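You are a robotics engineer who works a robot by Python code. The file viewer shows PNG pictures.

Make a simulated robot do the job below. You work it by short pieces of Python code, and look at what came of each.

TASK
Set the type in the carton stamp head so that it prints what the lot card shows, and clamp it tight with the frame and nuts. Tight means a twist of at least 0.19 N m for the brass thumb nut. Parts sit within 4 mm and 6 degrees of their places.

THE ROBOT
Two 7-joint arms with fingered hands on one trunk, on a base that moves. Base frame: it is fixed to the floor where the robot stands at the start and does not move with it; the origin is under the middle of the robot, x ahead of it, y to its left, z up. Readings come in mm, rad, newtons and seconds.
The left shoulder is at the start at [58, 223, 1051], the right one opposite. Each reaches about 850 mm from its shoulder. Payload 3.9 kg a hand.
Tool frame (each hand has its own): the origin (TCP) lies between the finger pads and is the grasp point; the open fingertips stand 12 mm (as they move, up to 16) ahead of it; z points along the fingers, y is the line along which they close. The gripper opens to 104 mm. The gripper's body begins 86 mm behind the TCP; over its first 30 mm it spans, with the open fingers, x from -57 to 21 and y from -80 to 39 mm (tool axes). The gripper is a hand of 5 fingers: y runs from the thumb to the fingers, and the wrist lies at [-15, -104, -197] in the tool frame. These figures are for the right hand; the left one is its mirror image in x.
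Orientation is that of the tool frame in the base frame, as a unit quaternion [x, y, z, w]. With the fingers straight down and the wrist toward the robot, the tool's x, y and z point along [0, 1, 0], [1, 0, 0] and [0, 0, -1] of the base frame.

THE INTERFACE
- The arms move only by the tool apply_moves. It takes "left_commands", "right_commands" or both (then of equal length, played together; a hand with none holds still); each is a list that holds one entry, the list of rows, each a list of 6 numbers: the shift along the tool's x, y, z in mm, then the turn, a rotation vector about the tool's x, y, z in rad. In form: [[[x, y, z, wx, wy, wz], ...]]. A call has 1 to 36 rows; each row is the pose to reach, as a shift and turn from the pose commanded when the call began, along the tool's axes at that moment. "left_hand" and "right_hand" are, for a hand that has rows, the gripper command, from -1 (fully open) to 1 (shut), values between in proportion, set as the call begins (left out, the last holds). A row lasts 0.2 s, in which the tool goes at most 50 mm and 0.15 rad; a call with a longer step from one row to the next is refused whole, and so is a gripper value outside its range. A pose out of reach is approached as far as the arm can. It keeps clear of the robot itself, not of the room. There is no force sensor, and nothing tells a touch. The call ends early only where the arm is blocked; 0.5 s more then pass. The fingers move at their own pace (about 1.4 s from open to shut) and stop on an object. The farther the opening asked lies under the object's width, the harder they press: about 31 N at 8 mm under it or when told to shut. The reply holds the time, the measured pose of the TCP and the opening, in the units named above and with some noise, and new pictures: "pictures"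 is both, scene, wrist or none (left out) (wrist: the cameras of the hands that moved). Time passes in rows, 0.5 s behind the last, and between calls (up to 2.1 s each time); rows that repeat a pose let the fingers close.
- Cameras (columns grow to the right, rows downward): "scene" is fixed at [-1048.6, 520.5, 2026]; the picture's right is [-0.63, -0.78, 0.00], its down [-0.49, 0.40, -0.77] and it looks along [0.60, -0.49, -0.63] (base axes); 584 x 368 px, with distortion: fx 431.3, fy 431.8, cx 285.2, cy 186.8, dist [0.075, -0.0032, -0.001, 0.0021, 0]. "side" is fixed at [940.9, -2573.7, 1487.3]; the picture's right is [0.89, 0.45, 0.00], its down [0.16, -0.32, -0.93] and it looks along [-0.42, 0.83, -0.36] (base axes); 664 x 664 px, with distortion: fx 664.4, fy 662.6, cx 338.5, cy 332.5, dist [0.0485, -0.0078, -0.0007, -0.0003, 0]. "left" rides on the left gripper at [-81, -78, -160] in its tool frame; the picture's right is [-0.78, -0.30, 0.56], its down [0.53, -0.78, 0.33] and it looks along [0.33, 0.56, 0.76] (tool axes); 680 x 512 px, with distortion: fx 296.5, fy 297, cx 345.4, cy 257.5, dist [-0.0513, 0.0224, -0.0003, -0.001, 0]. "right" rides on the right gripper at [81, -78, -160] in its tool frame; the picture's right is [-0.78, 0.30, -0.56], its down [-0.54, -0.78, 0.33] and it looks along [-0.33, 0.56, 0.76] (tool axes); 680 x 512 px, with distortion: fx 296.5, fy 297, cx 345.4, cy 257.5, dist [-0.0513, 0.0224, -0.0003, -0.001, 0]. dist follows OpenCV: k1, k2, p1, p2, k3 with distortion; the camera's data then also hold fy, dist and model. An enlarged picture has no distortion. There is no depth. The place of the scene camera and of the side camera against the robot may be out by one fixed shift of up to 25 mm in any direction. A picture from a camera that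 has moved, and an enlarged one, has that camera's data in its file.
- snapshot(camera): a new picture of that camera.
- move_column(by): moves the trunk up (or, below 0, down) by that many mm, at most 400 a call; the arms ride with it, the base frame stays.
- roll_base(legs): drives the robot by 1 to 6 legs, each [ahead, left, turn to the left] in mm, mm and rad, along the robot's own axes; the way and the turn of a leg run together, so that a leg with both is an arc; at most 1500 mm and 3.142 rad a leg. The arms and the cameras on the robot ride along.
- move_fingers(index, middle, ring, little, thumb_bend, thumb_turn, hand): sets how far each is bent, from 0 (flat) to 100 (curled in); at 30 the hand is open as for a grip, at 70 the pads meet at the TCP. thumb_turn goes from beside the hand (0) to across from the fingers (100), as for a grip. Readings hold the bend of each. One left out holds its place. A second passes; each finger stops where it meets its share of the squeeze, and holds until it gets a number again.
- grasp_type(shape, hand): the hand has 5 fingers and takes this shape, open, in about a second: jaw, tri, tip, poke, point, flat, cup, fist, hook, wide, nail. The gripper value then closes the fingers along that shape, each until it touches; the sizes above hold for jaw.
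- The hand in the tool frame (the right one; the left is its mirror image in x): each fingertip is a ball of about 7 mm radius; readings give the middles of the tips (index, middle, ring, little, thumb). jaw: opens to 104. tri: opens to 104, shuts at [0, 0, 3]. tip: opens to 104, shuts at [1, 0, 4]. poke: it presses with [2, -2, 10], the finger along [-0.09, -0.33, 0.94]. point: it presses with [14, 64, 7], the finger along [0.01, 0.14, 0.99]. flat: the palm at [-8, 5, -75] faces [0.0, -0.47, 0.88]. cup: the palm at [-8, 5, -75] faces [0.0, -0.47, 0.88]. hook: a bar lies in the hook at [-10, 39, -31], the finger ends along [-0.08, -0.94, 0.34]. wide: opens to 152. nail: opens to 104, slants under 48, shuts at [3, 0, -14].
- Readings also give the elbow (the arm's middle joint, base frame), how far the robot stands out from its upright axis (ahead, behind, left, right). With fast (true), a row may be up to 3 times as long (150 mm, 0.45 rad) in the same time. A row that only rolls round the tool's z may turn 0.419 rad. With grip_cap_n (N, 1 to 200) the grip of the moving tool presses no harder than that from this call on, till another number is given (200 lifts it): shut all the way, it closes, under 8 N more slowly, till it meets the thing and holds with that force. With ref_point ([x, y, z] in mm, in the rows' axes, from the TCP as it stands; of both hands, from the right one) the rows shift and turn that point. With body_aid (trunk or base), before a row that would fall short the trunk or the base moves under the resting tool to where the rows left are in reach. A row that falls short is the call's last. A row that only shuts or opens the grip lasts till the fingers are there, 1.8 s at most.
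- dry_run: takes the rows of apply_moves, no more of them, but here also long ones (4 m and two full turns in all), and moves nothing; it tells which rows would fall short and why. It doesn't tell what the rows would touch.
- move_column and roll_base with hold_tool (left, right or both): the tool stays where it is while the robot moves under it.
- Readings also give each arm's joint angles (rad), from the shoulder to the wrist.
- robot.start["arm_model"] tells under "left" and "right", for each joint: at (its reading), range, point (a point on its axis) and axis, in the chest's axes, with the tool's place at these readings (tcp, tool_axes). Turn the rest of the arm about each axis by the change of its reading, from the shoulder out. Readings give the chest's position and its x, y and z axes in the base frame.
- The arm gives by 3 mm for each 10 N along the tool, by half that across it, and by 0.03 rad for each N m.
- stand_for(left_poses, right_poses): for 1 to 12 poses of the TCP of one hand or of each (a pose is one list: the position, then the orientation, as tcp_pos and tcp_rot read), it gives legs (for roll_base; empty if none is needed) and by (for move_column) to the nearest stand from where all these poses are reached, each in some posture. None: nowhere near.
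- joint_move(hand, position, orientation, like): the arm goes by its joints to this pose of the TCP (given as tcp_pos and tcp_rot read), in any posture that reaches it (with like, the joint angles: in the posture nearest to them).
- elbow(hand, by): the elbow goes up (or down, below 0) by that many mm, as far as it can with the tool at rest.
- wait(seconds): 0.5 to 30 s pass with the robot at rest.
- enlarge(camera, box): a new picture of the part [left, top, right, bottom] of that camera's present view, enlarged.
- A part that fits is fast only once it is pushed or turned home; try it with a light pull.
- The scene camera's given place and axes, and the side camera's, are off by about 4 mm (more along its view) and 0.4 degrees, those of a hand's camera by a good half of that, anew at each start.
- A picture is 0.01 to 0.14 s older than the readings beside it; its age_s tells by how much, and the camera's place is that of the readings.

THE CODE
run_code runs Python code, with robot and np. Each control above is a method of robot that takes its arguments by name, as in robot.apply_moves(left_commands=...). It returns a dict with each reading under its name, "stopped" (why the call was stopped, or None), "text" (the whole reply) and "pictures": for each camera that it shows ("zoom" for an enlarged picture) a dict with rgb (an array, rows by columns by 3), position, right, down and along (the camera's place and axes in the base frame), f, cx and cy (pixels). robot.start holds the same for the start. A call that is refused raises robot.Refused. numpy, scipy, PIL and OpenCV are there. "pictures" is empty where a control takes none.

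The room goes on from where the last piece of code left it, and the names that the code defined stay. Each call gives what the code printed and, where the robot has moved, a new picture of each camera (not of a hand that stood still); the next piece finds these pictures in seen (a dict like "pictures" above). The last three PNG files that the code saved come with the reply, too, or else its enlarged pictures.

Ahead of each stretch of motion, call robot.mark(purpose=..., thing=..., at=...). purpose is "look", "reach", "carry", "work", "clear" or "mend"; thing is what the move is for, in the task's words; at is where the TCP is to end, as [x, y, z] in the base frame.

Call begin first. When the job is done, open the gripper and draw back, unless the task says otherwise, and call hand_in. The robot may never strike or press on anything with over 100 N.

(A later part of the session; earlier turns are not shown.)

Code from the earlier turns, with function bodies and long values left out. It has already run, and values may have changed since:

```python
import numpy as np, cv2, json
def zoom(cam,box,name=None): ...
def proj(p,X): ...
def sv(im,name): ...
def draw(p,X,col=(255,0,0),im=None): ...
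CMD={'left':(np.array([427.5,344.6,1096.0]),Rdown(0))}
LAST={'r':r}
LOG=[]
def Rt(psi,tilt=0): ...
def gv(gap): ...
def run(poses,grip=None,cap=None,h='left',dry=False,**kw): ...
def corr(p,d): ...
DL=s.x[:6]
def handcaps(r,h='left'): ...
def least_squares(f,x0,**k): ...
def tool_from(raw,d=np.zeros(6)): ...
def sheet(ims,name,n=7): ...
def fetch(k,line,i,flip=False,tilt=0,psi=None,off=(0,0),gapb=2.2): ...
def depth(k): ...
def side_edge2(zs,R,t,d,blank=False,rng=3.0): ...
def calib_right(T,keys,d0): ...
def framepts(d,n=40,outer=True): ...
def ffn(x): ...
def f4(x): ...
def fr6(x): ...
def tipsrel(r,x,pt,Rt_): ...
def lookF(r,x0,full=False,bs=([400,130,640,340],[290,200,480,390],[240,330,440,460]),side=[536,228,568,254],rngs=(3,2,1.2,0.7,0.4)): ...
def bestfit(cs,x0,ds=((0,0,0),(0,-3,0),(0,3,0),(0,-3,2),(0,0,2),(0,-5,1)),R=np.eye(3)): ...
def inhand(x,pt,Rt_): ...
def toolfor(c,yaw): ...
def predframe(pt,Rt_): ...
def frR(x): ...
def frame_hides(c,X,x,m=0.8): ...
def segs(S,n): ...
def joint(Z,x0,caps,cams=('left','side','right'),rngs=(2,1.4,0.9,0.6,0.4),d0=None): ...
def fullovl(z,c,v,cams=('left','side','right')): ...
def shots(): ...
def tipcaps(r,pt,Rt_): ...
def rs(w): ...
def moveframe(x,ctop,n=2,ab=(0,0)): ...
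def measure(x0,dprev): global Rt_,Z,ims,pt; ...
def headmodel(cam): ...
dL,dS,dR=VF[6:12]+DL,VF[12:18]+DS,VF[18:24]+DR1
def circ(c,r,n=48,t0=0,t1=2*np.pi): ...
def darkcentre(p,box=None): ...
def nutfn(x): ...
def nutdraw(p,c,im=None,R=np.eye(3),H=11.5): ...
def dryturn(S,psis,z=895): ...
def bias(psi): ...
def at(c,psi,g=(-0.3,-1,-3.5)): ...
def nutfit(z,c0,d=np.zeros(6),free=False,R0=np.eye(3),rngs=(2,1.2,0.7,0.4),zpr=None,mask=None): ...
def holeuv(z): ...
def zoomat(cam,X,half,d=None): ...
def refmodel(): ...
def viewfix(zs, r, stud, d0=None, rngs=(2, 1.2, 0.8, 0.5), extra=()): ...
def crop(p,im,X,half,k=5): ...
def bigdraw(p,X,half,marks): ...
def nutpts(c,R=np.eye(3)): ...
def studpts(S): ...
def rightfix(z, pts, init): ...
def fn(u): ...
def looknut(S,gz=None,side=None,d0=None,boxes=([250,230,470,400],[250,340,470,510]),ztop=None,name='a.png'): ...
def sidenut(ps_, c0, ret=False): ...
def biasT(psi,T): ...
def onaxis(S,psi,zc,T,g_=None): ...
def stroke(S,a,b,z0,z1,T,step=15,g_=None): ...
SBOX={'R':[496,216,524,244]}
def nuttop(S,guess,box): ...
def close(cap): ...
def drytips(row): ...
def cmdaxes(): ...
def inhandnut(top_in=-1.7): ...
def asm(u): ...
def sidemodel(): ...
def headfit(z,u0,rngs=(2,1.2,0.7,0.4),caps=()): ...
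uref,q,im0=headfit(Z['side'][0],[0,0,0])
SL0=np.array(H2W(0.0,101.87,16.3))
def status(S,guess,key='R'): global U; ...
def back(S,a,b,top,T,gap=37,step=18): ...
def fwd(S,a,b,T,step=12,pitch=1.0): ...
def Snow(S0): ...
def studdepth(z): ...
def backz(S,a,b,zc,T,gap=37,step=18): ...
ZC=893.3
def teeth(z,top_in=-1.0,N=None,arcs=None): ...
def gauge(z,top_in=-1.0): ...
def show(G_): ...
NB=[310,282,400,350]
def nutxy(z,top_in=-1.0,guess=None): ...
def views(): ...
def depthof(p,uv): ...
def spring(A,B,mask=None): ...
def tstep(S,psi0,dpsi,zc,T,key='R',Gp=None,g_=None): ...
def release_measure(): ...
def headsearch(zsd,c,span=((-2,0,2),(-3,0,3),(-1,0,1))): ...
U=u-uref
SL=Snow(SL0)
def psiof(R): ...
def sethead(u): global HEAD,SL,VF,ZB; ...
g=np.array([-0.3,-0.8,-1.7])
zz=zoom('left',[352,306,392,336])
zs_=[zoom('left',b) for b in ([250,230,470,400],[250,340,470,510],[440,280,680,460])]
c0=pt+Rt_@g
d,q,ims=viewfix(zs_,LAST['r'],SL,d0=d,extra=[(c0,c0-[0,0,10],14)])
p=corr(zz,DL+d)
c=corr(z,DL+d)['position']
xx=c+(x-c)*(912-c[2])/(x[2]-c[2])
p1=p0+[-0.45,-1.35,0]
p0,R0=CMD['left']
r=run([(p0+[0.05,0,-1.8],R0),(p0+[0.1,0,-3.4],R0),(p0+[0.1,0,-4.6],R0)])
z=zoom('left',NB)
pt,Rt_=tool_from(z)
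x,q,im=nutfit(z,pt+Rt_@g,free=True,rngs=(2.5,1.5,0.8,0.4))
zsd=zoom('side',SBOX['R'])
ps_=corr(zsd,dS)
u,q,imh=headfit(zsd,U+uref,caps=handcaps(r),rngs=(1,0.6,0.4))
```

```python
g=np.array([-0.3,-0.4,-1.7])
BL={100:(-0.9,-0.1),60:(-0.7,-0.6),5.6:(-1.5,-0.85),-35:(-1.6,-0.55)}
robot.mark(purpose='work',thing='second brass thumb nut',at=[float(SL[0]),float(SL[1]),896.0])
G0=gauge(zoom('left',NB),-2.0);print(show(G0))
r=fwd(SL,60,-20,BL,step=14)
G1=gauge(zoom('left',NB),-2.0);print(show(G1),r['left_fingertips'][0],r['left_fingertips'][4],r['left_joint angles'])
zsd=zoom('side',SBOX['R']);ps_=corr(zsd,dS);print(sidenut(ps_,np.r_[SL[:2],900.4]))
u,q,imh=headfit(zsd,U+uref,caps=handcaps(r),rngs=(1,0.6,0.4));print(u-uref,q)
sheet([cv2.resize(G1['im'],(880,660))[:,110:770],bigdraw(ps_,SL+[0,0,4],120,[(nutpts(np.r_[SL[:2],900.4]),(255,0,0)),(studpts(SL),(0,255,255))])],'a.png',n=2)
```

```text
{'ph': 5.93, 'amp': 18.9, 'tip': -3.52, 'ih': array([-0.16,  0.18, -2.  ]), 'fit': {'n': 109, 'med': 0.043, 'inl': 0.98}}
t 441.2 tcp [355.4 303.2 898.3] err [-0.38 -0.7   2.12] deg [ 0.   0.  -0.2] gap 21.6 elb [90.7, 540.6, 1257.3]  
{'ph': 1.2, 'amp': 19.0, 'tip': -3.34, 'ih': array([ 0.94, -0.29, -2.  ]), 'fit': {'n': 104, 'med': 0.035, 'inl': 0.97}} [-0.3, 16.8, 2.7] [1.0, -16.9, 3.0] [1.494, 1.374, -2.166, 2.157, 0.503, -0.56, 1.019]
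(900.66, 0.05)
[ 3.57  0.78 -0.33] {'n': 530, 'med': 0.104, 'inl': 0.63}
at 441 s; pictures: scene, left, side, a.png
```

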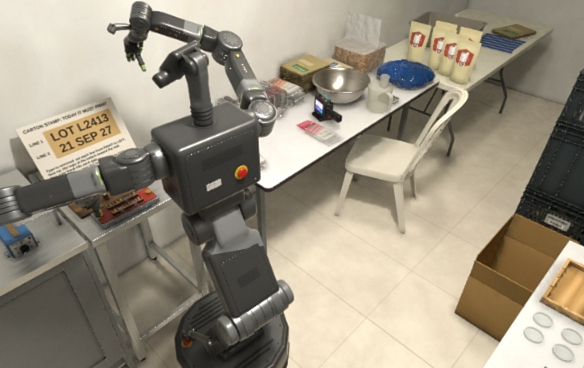

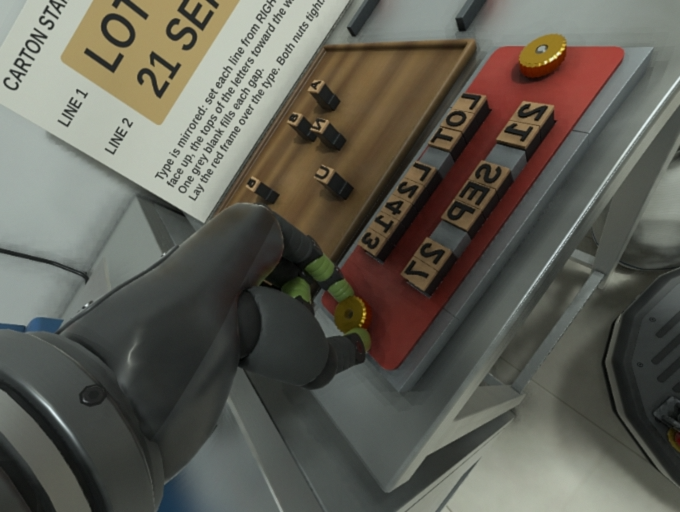

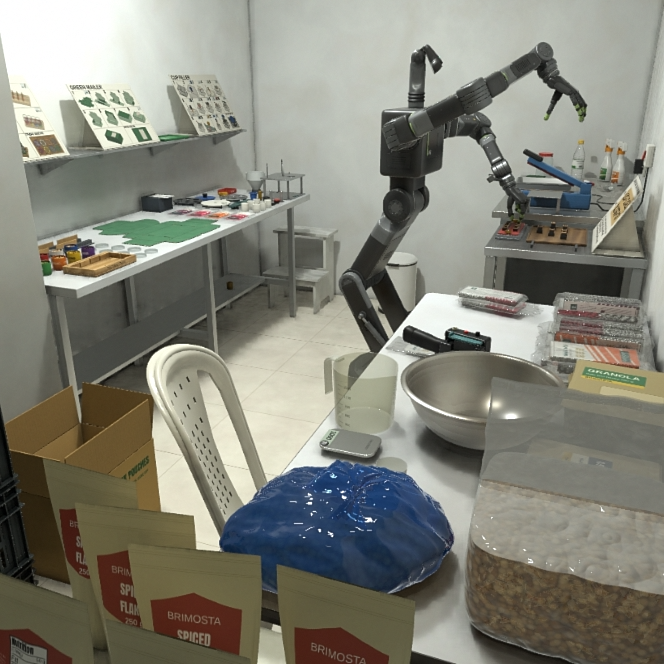

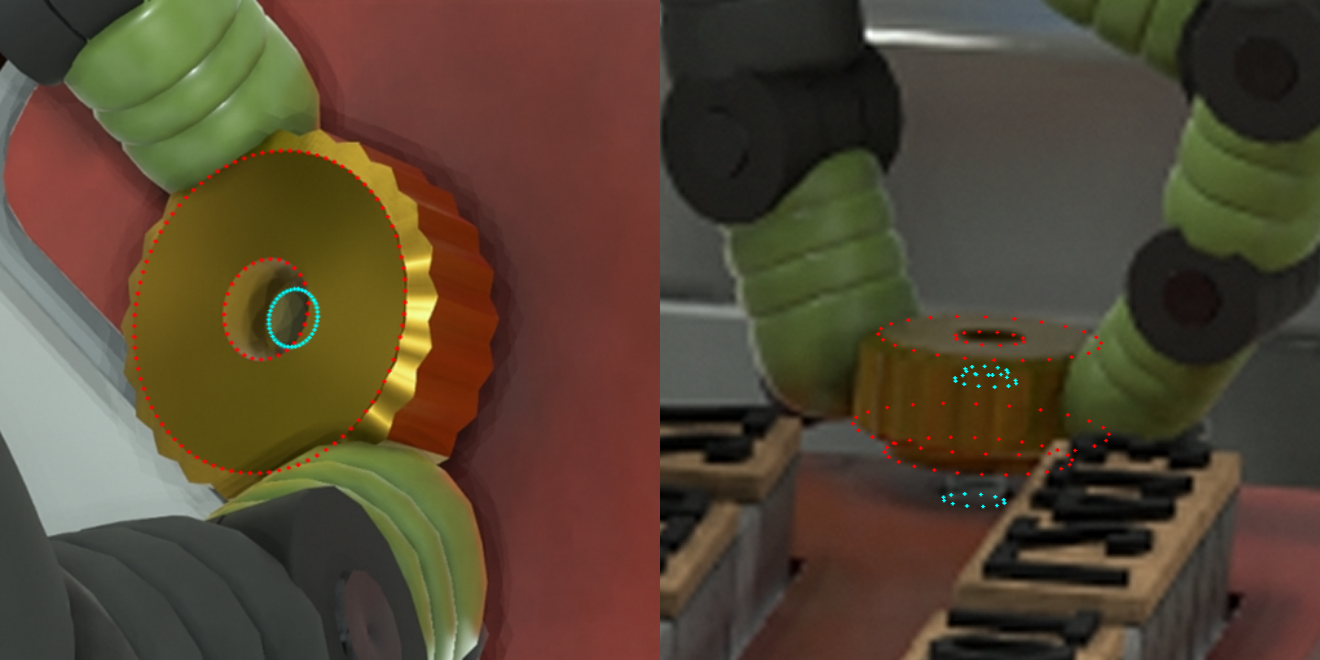

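```python
BLf=dict(BL);BL={100:(-0.9,-0.1),60:(-0.7,-0.6),5.6:(-1.6,-1.3),-20:(-1.9,-1.6)}
r=back(SL,-20,100,900.4,BL)
G2=gauge(zoom('left',NB),-1.7);print(show(G2),r['left_joint angles']);sv(G2['im'],'a.png')
```

```text
t 444.4 tcp [352.2 301.4 898.1] err [-2.08 -2.14  1.9 ] deg [ 0.02 -0.23 -0.13] gap 36.0 elb [221.0, 452.9, 1181.0]  
{'ph': 0.92, 'amp': 17.1, 'tip': -3.36, 'ih': array([-1.33,  0.22, -1.7 ]), 'fit': {'n': 109, 'med': 0.094, 'inl': 0.92}} [1.154, 0.846, -1.653, 1.944, 1.004, -1.943, 2.901]
at 444 s; pictures: scene, left, side, a.png
```

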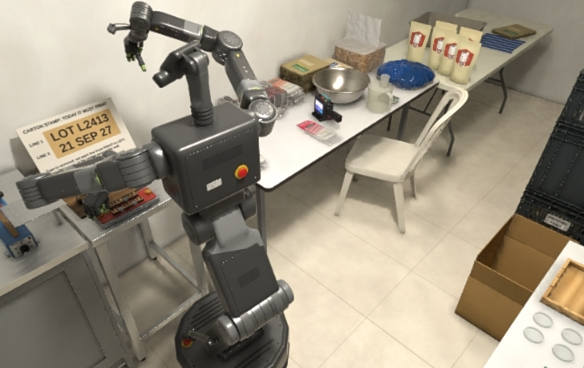

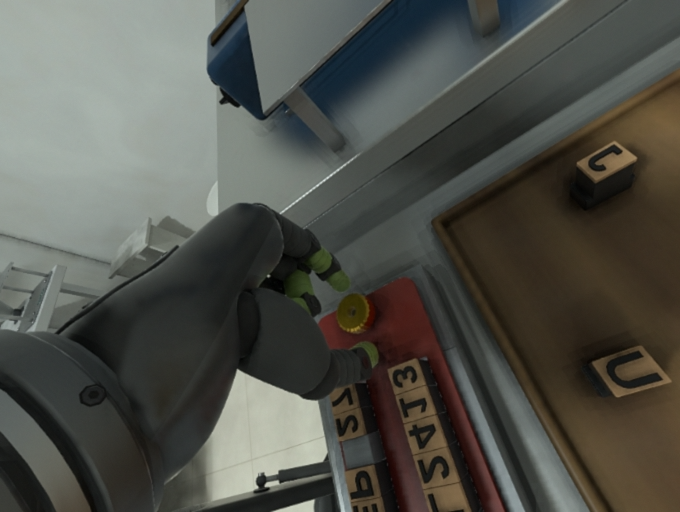

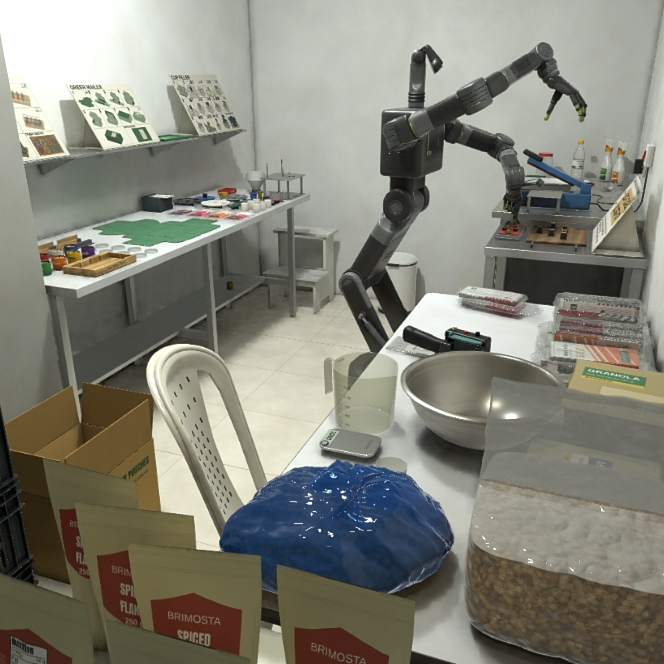

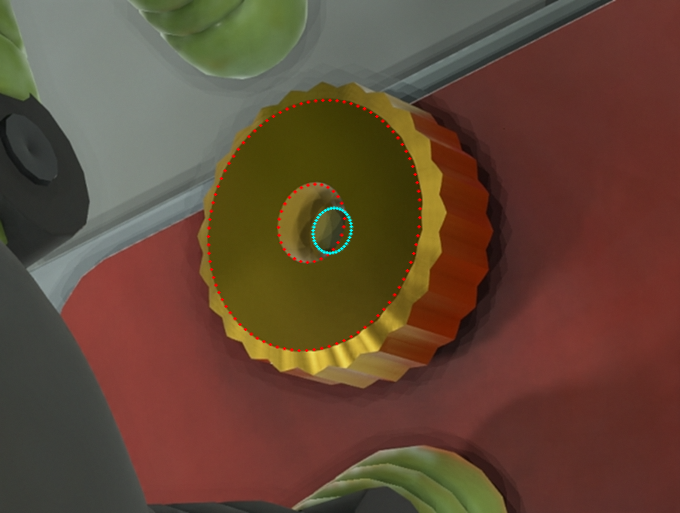

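```python
BL[100]=(-1.9,-0.8)
TOP=900.4;HIST=[]
def topin(): return CMD['left'][0][2]+2.3-TOP
def cyc(a=100,b=-20,ret=True,to=100):
    global TOP
    run([onaxis(SL,a,CMD['left'][0][2],BL)],grip=1,cap=8)
    r=fwd(SL,a,b,BL,step=14);TOP=max(896.6,TOP-(a-b)/360)
    Ga=gauge(zoom('left',NB),topin());zsd=zoom('side',SBOX['R']);u,q,imh=headfit(zsd,U+uref,caps=handcaps(r),rngs=(1.5,1,0.6,0.4))
    print('  END ph',Ga['ph'],'tip',Ga['tip'],'ih',Ga['ih'],'head',(u-uref).round(2),'gap',r['left_finger_gap'],'TOP',round(TOP,2))
    Gb=None
    ok=np.abs((u-uref-UL)*[1,1,1.8]).max()<1.0 and 20<r['left_finger_gap']<26
    if ret and ok:
        r=backz(SL,b,to,max(ZC,TOP-4.2),BL);Gb=gauge(zoom('left',NB),topin());print('  BACK ph',Gb['ph'],'tip',Gb['tip'],'ih',Gb['ih'])
    HIST.append((Ga,Gb,u-uref));return ok
UL=np.array([3.57,0.76,-0.35])
for i in range(2):
    if not cyc(): break
sheet([HIST[-1][0]['im'],HIST[-1][1]['im']] if HIST[-1][1] else [HIST[-1][0]['im']],'a.png',n=2)
```

```text
t 445.1 tcp [353.8 303.2 898.8] err [-1.48 -1.04  2.6 ] deg [ 0.02 -0.23 -0.02] gap 16.6 elb [224.2, 454.5, 1181.2]  
t 447.6 tcp [356.9 302.7 898.7] err [ 0.78 -2.14  2.83] deg [ 0.1  -0.35  0.05] gap 17.7 elb [85.7, 539.9, 1255.0]  
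  END ph 4.49 tip -3.07 ih [ 0.61 -0.8  -1.9 ] head [ 3.36  0.73 -0.28] gap 17.7 TOP 900.07
at 448 s; pictures: scene, left, side, a.png
```

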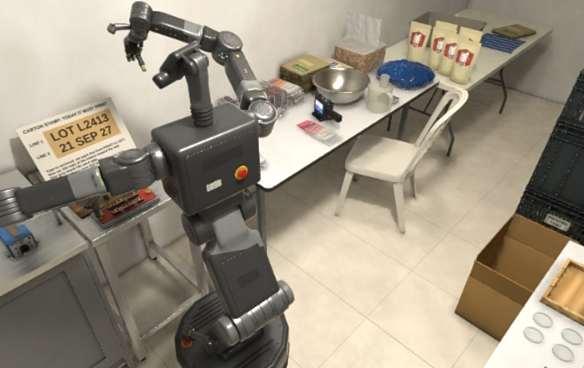

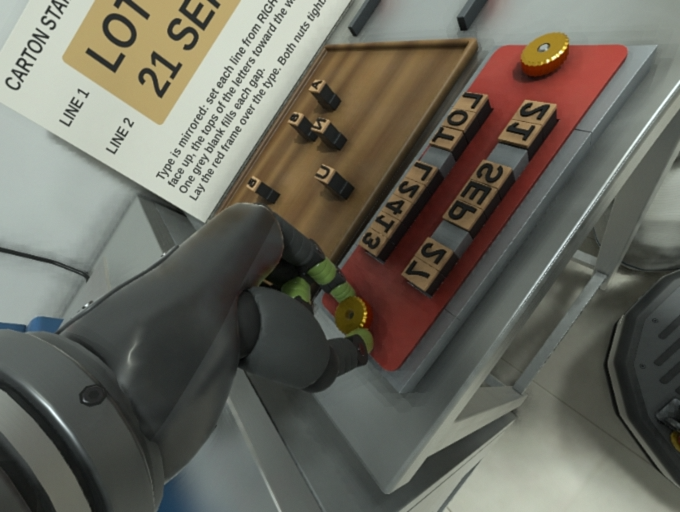

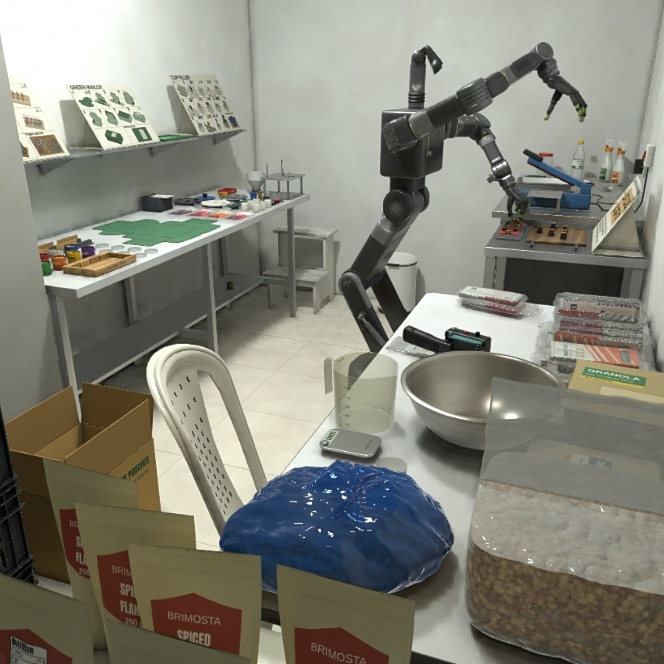

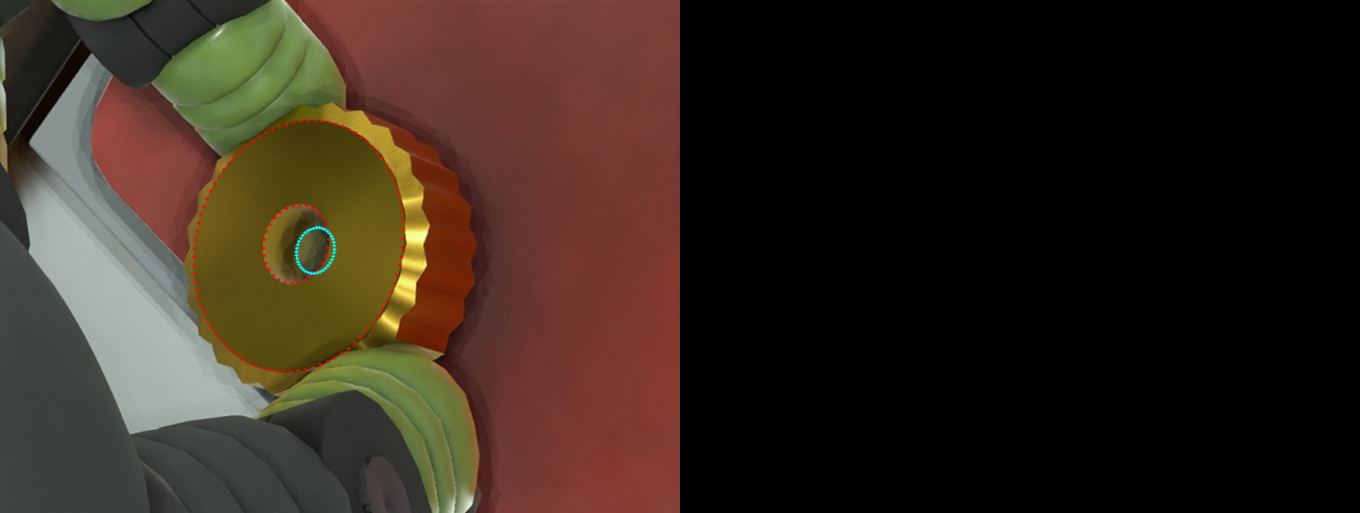

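```python
r=LAST['r'];print(r['left_fingertips'],r['left_bend'])
zsd=zoom('side',[506,216,521,231]);sv(zsd['rgb'],'a.png')
print([(round(psiof(c[1])),c[0][2].round(1)) for c,m,j in LOG[-5:]])
```

```text
[[0.3, 16.3, 5.0], [9.0, -1.9, -59.0], [25.3, -4.2, -66.5], [35.8, -6.5, -71.0], [-0.9, -18.2, 2.0]] [62.0, 100.0, 100.0, 100.0, 61.0, 100.0]
[(60, np.float64(896.4)), (-20, np.float64(896.2)), (100, np.float64(896.2)), (100, np.float64(896.2)), (-20, np.float64(895.9))]
at 448 s; pictures: a.png
```

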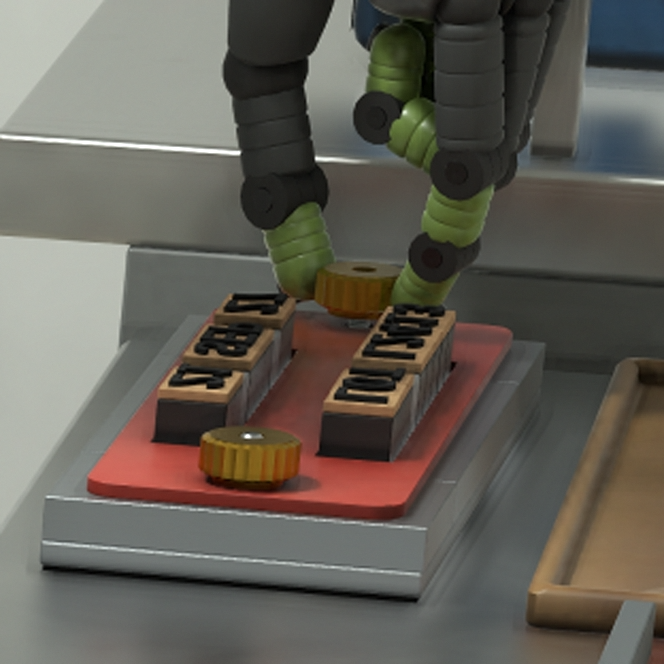

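```python
BL[-20]=(-1.9,-2.1);BL[5.6]=(-1.6,-1.6)
def tipsep(r): t=np.array(r['left_fingertips']);return float(np.linalg.norm(t[0]-t[4]))
def ret(b=-20,to=100):
    r=backz(SL,b,to,max(ZC,TOP-4.2),BL);Gb=gauge(zoom('left',NB),topin());print('  BACK ph',Gb['ph'],'tip',Gb['tip'],'ih',Gb['ih']);return Gb
def turn(a=100,b=-20):
    global TOP
    run([onaxis(SL,a,CMD['left'][0][2],BL)],grip=1,cap=8)
    z0=CMD['left'][0][2];ps=stroke(SL,a,b,z0,max(ZC,z0-(a-b)/360),BL,step=14);assert run(ps,dry=True).startswith('every');r=run(ps)
    TOP=max(896.6,TOP-(a-b)/360)
    Ga=gauge(zoom('left',NB),topin());zsd=zoom('side',SBOX['R']);u,q,imh=headfit(zsd,U+uref,caps=handcaps(r),rngs=(1.5,1,0.6,0.4));Ga['u']=u-uref;Ga['side']=zsd
    print('  END ph',Ga['ph'],'tip',Ga['tip'],'ih',Ga['ih'],'head',(u-uref).round(2),'tips',round(tipsep(r),1),'TOP',round(TOP,2))
    Ga['ok']=np.abs((u-uref-UL)*[1,0.6,1.8]).max()<1.0 and 32<tipsep(r)<39
    return Ga
for i in range(3):
    Gb=ret()
    if np.abs(Gb['ih'][:2]-g[:2]).max()>1.3: break
    Ga=turn()
    if not Ga['ok']: break
sheet([Gb['im'],Ga['im']],'a.png',n=2)
```

```text
t 450.7 tcp [353.9 302.6 899.8] err [-1.38 -1.64  3.93] deg [ 0.02 -0.23  0.21] gap 38.6 elb [222.6, 453.4, 1183.1]  
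  BACK ph 4.37 tip -3.0 ih [ 0.19 -0.58 -1.91]
t 452.3 tcp [353.9 302.7 899.7] err [-1.38 -1.54  3.83] deg [ 0.13 -0.22  0.1 ] gap 18.4 elb [222.6, 453.4, 1183.1]  
t 454.8 tcp [354.8 303.  897.9] err [-1.32 -2.34  2.37] deg [ 0.    0.   -0.04] gap 19.5 elb [83.8, 542.3, 1255.0]  
  END ph 6.68 tip -2.71 ih [ 0.5  -0.22 -1.9 ] head [ 3.36  0.74 -0.27] tips 33.8 TOP 899.73
t 458.2 tcp [352.6 301.8 898.6] err [-2.68 -2.44  3.07] deg [ 0.03 -0.34  0.33] gap 34.9 elb [223.3, 454.6, 1180.7]  
  BACK ph 6.66 tip -2.68 ih [-0.43 -0.3  -1.91]
t 459.3 tcp [352.8 302.3 898.4] err [-2.48 -1.94  2.87] deg [ 0.02 -0.23  0.21] gap 17.5 elb [223.3, 454.6, 1180.7]  
t 461.8 tcp [355.7 303.3 897.1] err [-0.42 -2.04  1.9 ] deg [0.09 0.07 0.05] gap 16.6 elb [84.7, 543.7, 1252.7]  
  END ph 7.48 tip -2.36 ih [ 0.23 -0.28 -1.9 ] head [ 3.37  0.71 -0.28] tips 34.4 TOP 899.4
t 465.0 tcp [353.9 303.8 897.1] err [-1.38 -0.44  1.9 ] deg [-0.09 -0.24  0.33] gap 35.4 elb [224.1, 457.5, 1182.0]  
  BACK ph 7.15 tip -2.41 ih [ 0.44 -0.44 -1.91]
t 466.6 tcp [355.1 303.4 898.1] err [-0.18 -0.84  2.9 ] deg [-0.1  -0.12  0.21] gap 14.7 elb [224.1, 457.5, 1182.0]  
t 469.1 tcp [355.9 303.5 898.5] err [-0.22 -1.84  3.63] deg [-0.16  0.03  0.05] gap 13.8 elb [86.0, 540.4, 1258.8]  
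  END ph 8.5 tip -2.1 ih [-0.43 -1.58 -1.9 ] head [ 2.97  0.57 -0.04] tips 35.4 TOP 899.07
at 469 s; pictures: scene, left, side, a.png
```

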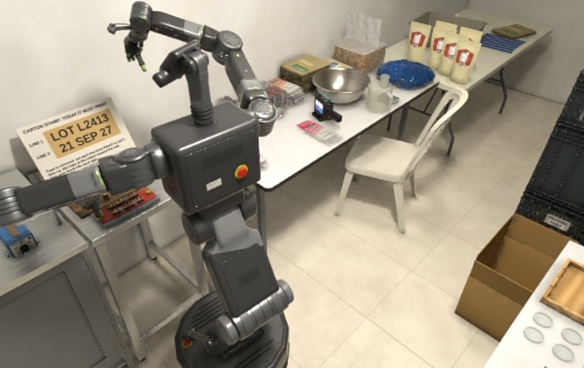

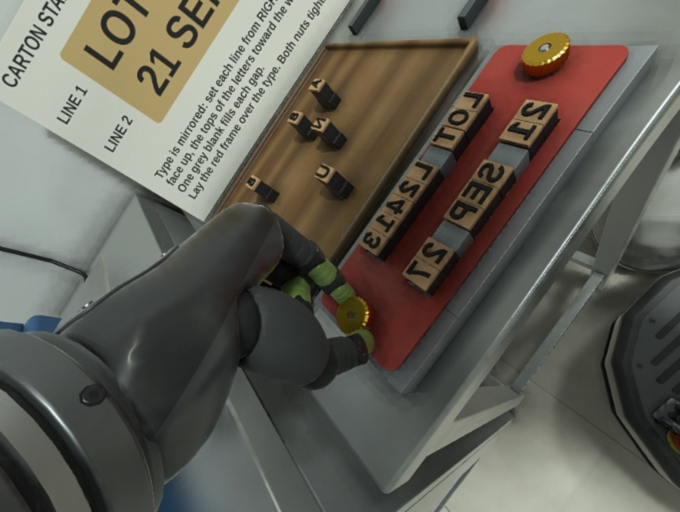

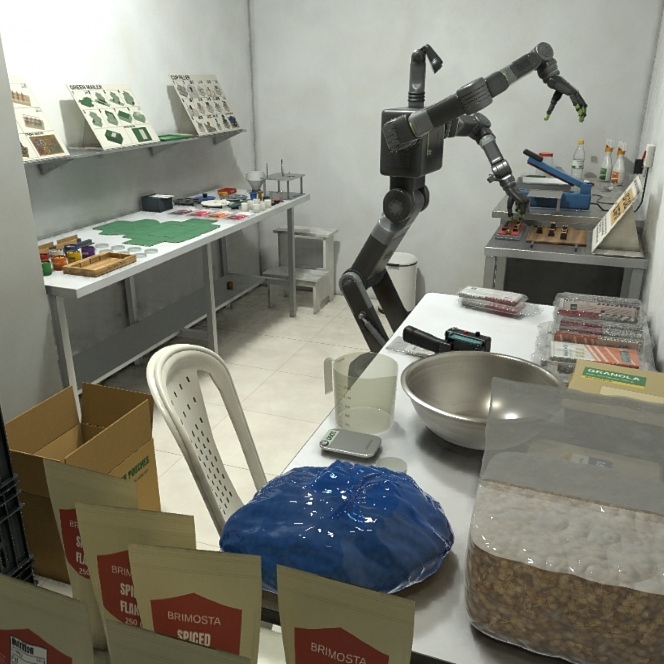

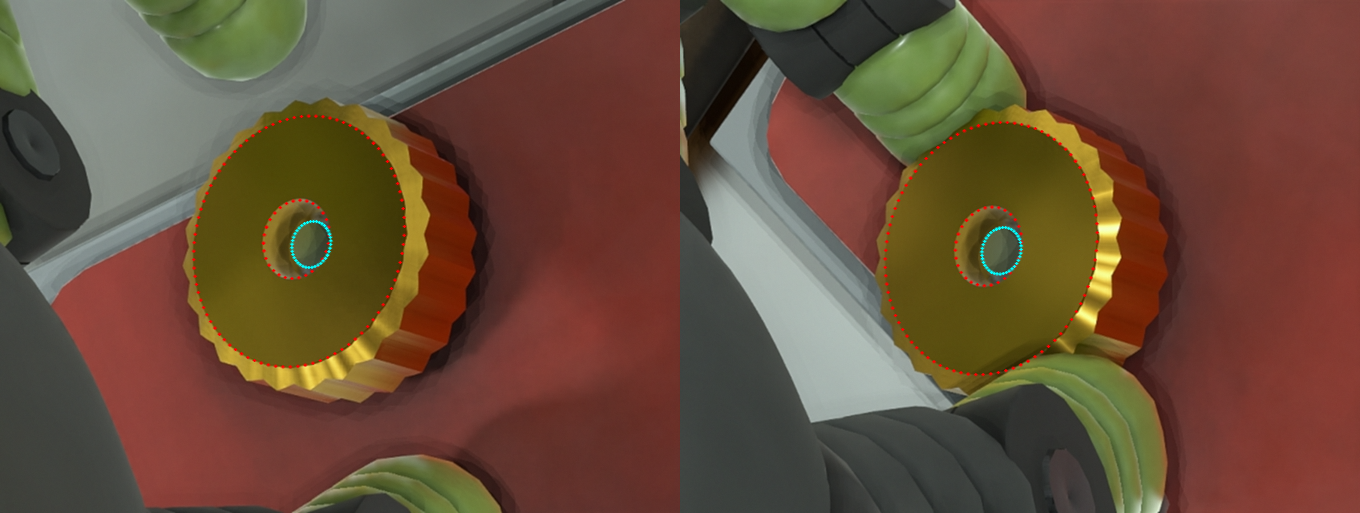

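```python
SLa=SL.copy();ULa=UL.copy()
def follow(u):
    global SL,UL
    SL=SLa+asm(u)[0](SL0)-asm(ULa)[0](SL0);UL=np.array(u)
PS=[94,81,67,53,39,25,12,1,-8,-15,-20]
def turn(ps_=PS,a=100):
    global TOP
    run([onaxis(SL,a,CMD['left'][0][2],BL)],grip=1,cap=8)
    z0=CMD['left'][0][2];ps=[onaxis(SL,b,max(ZC,z0-(a-b)/360),BL) for b in ps_];assert run(ps,dry=True).startswith('every');r=run(ps)
    TOP=max(896.6,TOP-(a-ps_[-1])/360)
    Ga=gauge(zoom('left',NB),topin());zsd=zoom('side',SBOX['R']);u,q,imh=headfit(zsd,UL+uref,caps=handcaps(r),rngs=(1.5,1,0.6,0.4));Ga['u']=u-uref;Ga['side']=zsd;Ga['imh']=imh
    print('  END ph',Ga['ph'],'tip',Ga['tip'],'ih',Ga['ih'],'head',(u-uref).round(2),'tips',round(tipsep(r),1),'TOP',round(TOP,2))
    Ga['ok']=np.abs((u-uref-UL)*[1,0.6,1.8]).max()<1.0 and 32<tipsep(r)<39
    if Ga['ok']: follow(u-uref)
    return Ga
follow(Ga['u']);print(SL)
for i in range(3):
    Gb=ret()
    if np.abs(Gb['ih'][:2]-g[:2]).max()>1.4: break
    Ga=turn()
    if not Ga['ok']: break
sheet([Gb['im'],Ga['im'],cv2.resize(Ga['imh'],(680,680))[100:613]],'a.png',n=2)
```

```text
[352.59 302.86 897.2 ]
t 472.4 tcp [353.5 301.1 896.6] err [-0.63 -2.9   1.73] deg [-0.09 -0.24  0.1 ] gap 37.3 elb [220.6, 456.5, 1181.2]  
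  BACK ph 8.5 tip -2.2 ih [ 0.05 -0.37 -1.91]
t 473.9 tcp [353.7 301.1 896.6] err [-0.43 -2.9   1.73] deg [-0.09 -0.24 -0.02] gap 19.8 elb [220.6, 456.5, 1181.2]  
t 476.7 tcp [355.  303.5 897.9] err [ 0.03 -1.6   3.37] deg [-0.15 -0.38  0.05] gap 20.1 elb [87.1, 543.0, 1258.3]  
  END ph 0.3 tip -1.74 ih [-0.35 -0.16 -1.9 ] head [ 3.03  0.48 -0.1 ] tips 35.6 TOP 898.73
t 480.0 tcp [352.7 301.7 897.1] err [-1.6  -2.22  2.57] deg [-0.22 -0.13 -0.13] gap 35.7 elb [224.3, 456.1, 1182.7]  
  BACK ph 14.91 tip -1.72 ih [-0.32 -0.71 -1.9 ]
t 481.6 tcp [352.1 303.2 897.4] err [-2.2  -0.72  2.87] deg [-0.11 -0.01 -0.02] gap 19.5 elb [222.2, 453.8, 1181.4]  
t 484.2 tcp [355.7 304.9 897.6] err [ 0.56 -0.13  3.4 ] deg [ 0.11 -0.76 -0.2 ] gap 19.3 elb [83.9, 541.8, 1253.4]  
  END ph 2.58 tip -1.42 ih [-0.78 -1.26 -1.91] head [2.84 0.43 0.  ] tips 34.0 TOP 898.4
t 487.3 tcp [353.1 302.  897.5] err [-0.82 -1.85  3.3 ] deg [-0.1  -0.12  0.33] gap 37.1 elb [219.0, 455.6, 1181.1]  
  BACK ph 2.13 tip -1.37 ih [ 0.13 -0.85 -1.9 ]
t 488.9 tcp [352.2 301.8 896.2] err [-1.72 -2.05  2.  ] deg [ 0.01 -0.11  0.21] gap 21.1 elb [219.0, 455.6, 1181.1]  
t 491.6 tcp [355.9 304.7 896.9] err [ 1.14 -0.25  3.03] deg [ 0.17 -0.44 -0.27] gap 20.5 elb [82.9, 543.2, 1254.1]  
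  END ph 3.44 tip -1.04 ih [-1.   -1.64 -1.91] head [2.74 0.27 0.08] tips 35.4 TOP 898.07
at 492 s; pictures: scene, left, side, a.png
```

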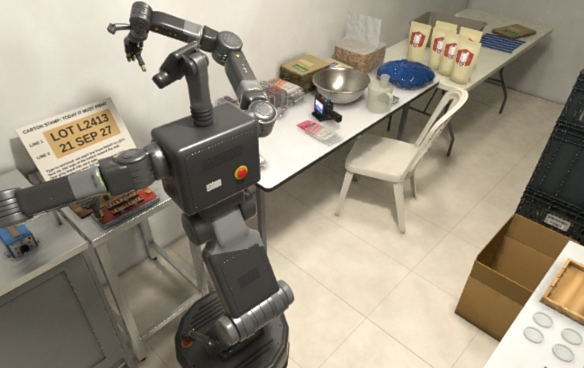

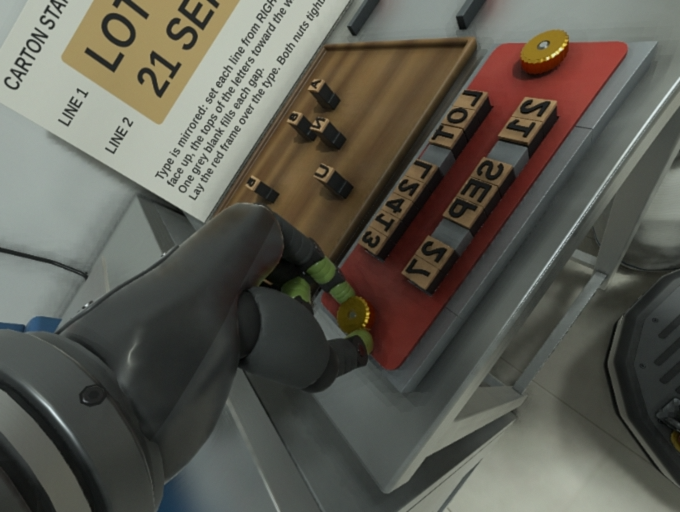

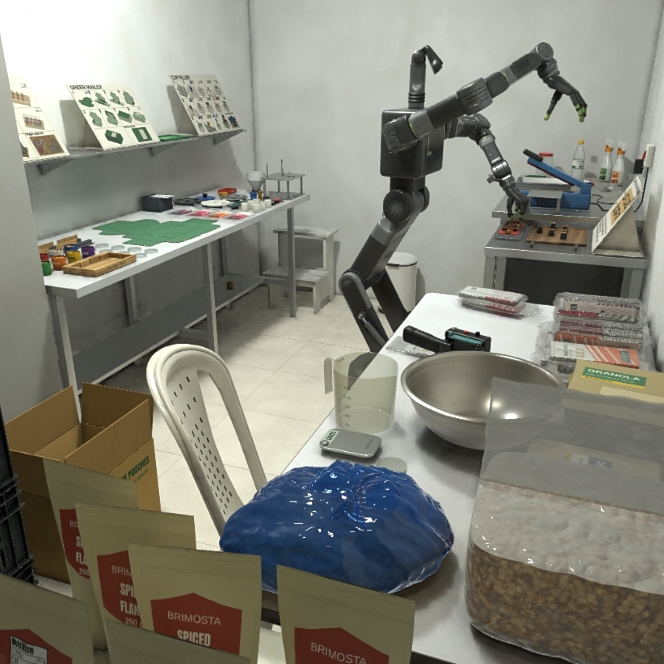

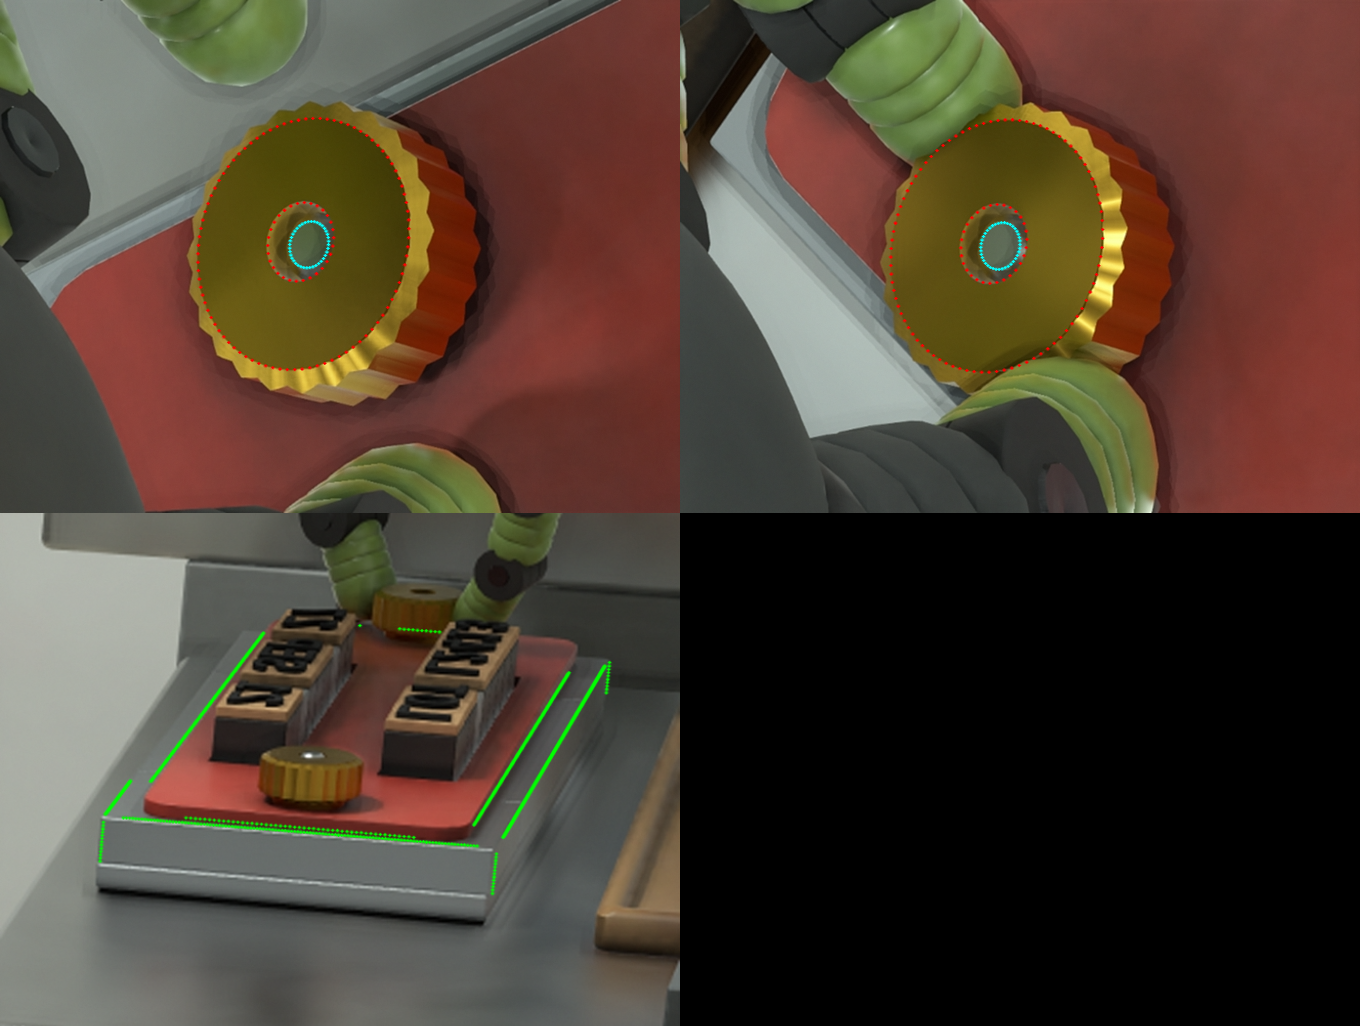

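```python
BL[-20]=(-1.3,-1.8);BL[5.6]=(-1.3,-1.4)
for i in range(4):
    Gb=ret()
    if np.abs(Gb['ih'][:2]-g[:2]).max()>1.4: break
    Ga=turn()
    if not Ga['ok'] or Ga['tip']>0.2: break
sheet([Gb['im'],Ga['im'],cv2.resize(Ga['imh'],(680,680))[100:613]],'a.png',n=2)
```

```text
t 494.6 tcp [351.6 302.4 896.9] err [-2.09 -1.28  3.03] deg [-0.09 -0.24  0.33] gap 38.0 elb [221.3, 458.4, 1176.8]  
  BACK ph 2.92 tip -1.01 ih [-0.26 -0.77 -1.9 ]
t 496.0 tcp [352.2 303.1 896.9] err [-1.49 -0.58  3.03] deg [-0.1  -0.12  0.1 ] gap 17.2 elb [221.3, 458.4, 1176.8]  
t 498.8 tcp [355.  303.4 896.5] err [ 1.07 -1.08  2.97] deg [-0.31 -0.36 -0.2 ] gap 10.0 elb [82.2, 537.1, 1256.3]  
  END ph 5.46 tip -2.89 ih [ 2.12 -8.91 -1.99] head [3.46 0.3  0.68] tips 12.9 TOP 897.73
at 500 s; pictures: scene, left, side, a.png
```

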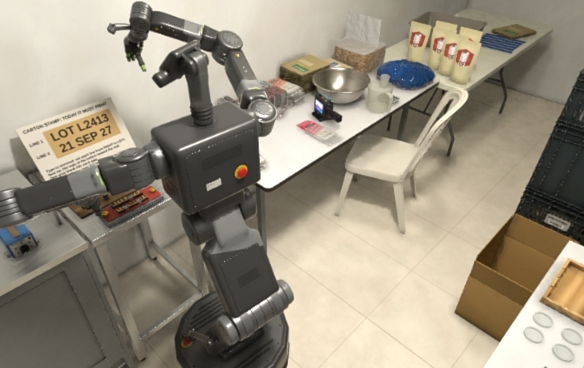

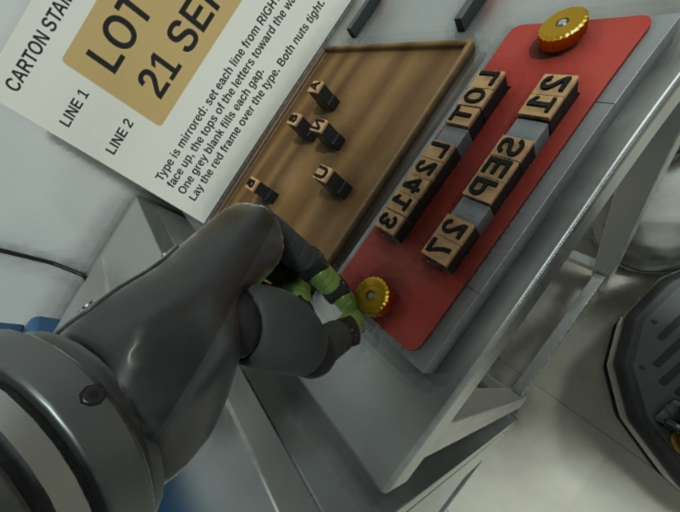

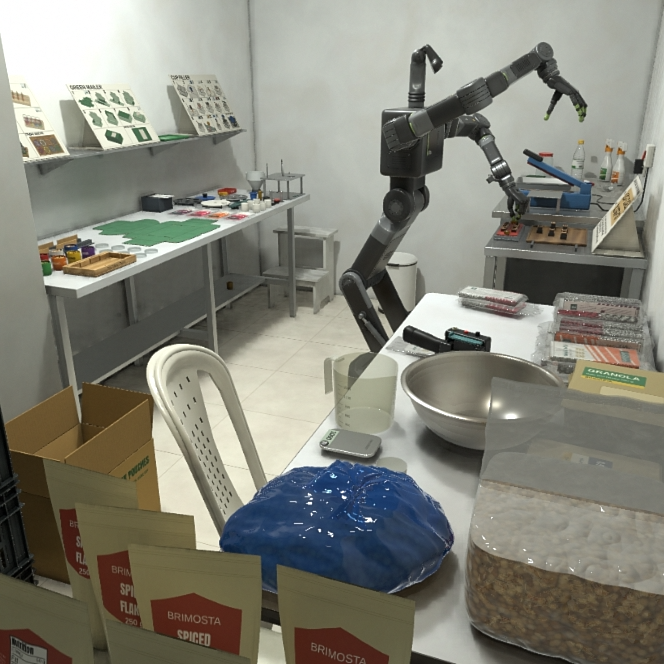

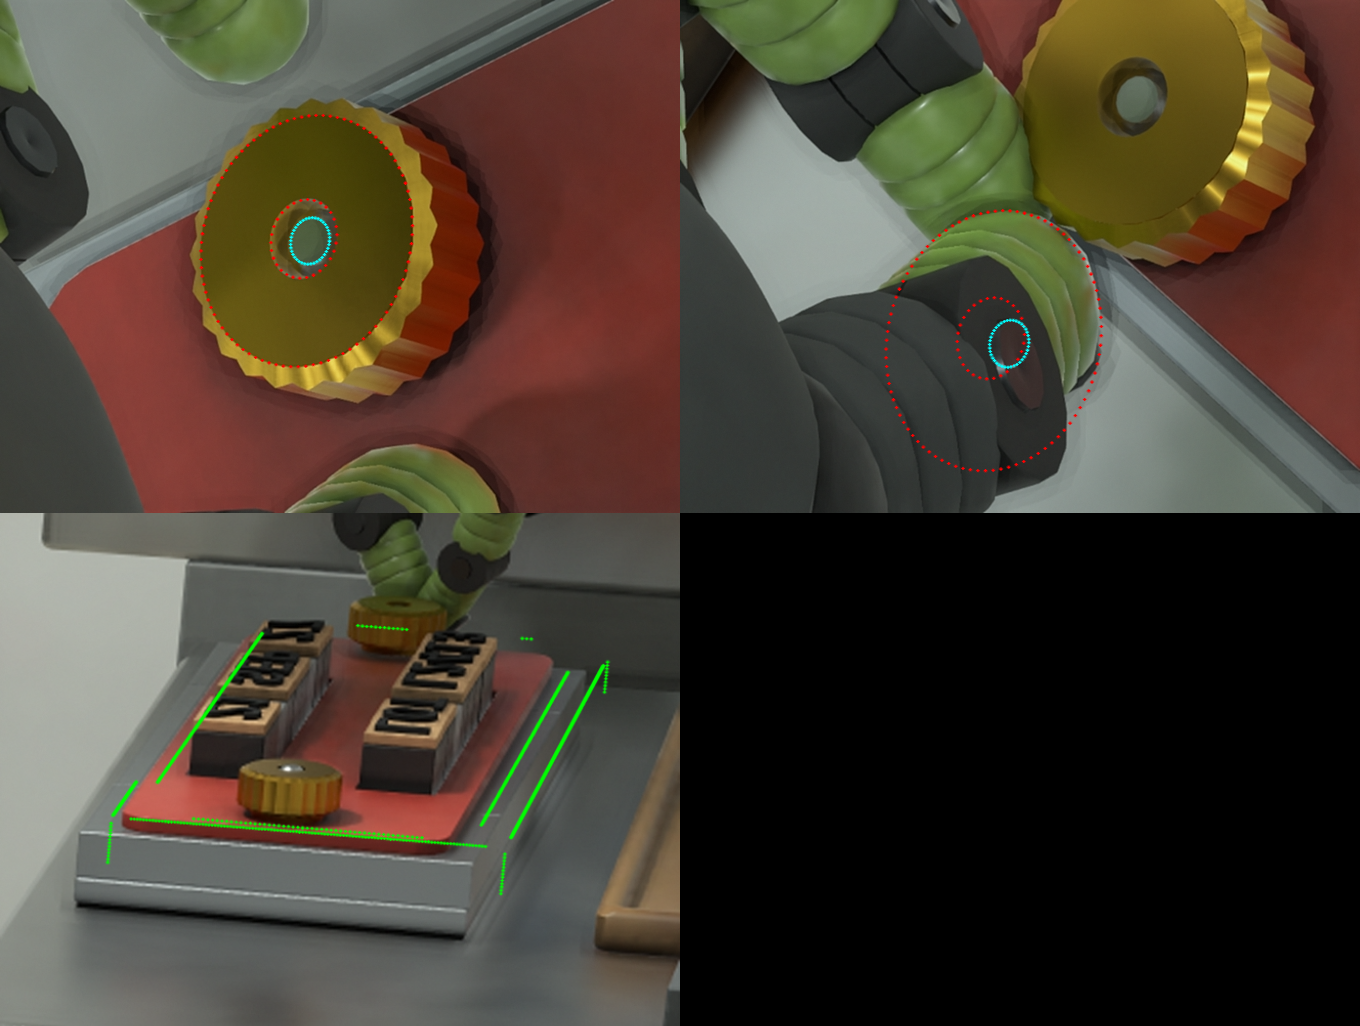

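```python
r=LAST['r'];print(r['left_fingertips'],r['left_bend'])
raw=robot.snapshot(camera='left')['pictures']['left']
def onplane(p,uv,h):
    s=least_squares(lambda q:proj(p,np.array([[q[0],q[1],h]]))[0]-uv,[355,250]).x;return np.r_[s,h]
pL=onplane(corr(raw,DL),np.array([371,295.]),897.8);pR=onplane(corr(raw,DL),np.array([561,24.]),896.6);print(pL,pR)
zL=zoom('left',[331,265,421,333]);xL,q,imL=nutfit(zL,pL,rngs=(2,1.2,0.7,0.4));c=corr(zL,DL)['position'];xL=c+(xL-c)*(897.8-c[2])/(xL[2]-c[2]);print(xL,q)
zsd=zoom('side',SBOX['R']);best=[]
for dy in (-20,-17,-14):
    u,q,imh=headfit(zsd,np.array([0,dy,0.])+uref,caps=handcaps(r),rngs=(2,1.2,0.7,0.4));print((u-uref).round(2),q);best.append((q['n']*q['inl'],u-uref,imh))
best.sort(key=lambda b:-b[0]);Un=best[0][1];print('stud',SLa+asm(Un)[0](SL0)-asm(ULa)[0](SL0))
sheet([cv2.resize(imL,(880,664))[:,108:772],best[0][2]],'a.png',n=2)
```

```text
[[-2.6, 5.9, 3.7], [7.5, -1.8, -59.0], [24.4, -3.6, -65.3], [36.7, -6.4, -70.1], [-0.1, -6.2, 0.0]] [71.0, 100.0, 100.0, 100.0, 66.0, 100.0]
[351.77 284.57 897.8 ] [372.73  81.48 896.6 ]
[352.16 284.99 897.8 ] {'n': 85, 'med': 0.04, 'inl': 0.95}
[  1.   -17.49   0.36] {'n': 515, 'med': 0.097, 'inl': 0.62}
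[  1.   -17.44   0.36] {'n': 518, 'med': 0.105, 'inl': 0.6}
[  1.01 -17.48   0.36] {'n': 517, 'med': 0.093, 'inl': 0.64}
stud [349.92 284.74 897.2 ]
at 500 s; pictures: a.png
```

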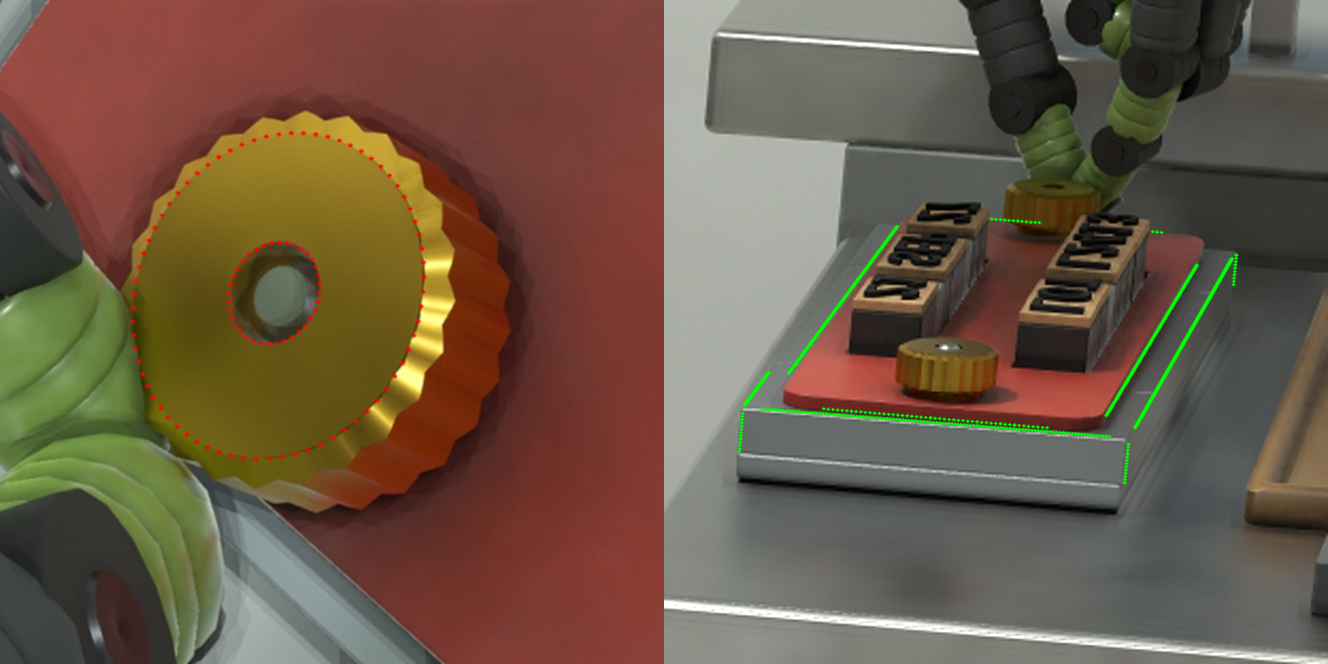

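```python
follow(Un);print(SL)
p0,R0=CMD['left'];pe,Re=onaxis(SL,95,921,BL)
robot.mark(purpose='mend',thing='second brass thumb nut',at=[float(SL[0]),float(SL[1]),896.0])
W=[(0,6,-20),(0.0,15,-18),(0.1,22,-11),(0.25,26,-3)]
ps=[(np.r_[p0[:2]+(pe[:2]-p0[:2])*t+[0.3,1.0],p0[2]+h],Rt(a)) for t,h,a in W]
for t,a in [(0.4,5),(0.55,13),(0.7,21),(0.85,29),(1,37),(1,55),(1,73),(1,88),(1,95)]:
    ps.append((np.r_[p0[:2]+(pe[:2]-p0[:2])*t,921],Rt(a)))
assert run(ps,dry=True).startswith('every')
r=run(ps,grip=gv(60))
r=robot.grasp_type(shape='tri',hand='left');LAST['r']=r;print(r['left_fingertips'],r['left_finger_gap'],r['left_bend'],r['left_tcp_pos'])
```

```text
[349.92 284.74 897.2 ]
t 502.6 tcp [349.9 284.3 923.4] err [-1.44 -1.58  2.4 ] deg [-0.23 -0.01  0.04] gap 60.3 elb [232.3, 448.5, 1193.9]  
[[-8.5, 57.7, 2.7], [7.5, 54.7, 4.2], [24.8, -6.6, -54.9], [36.4, -8.9, -62.2], [0.3, -59.2, 2.1]] 100.0 [31.0, 34.0, 95.0, 96.0, 30.0, 97.0] [350.0, 284.1, 923.4]
at 503 s; pictures: scene, left, side
```

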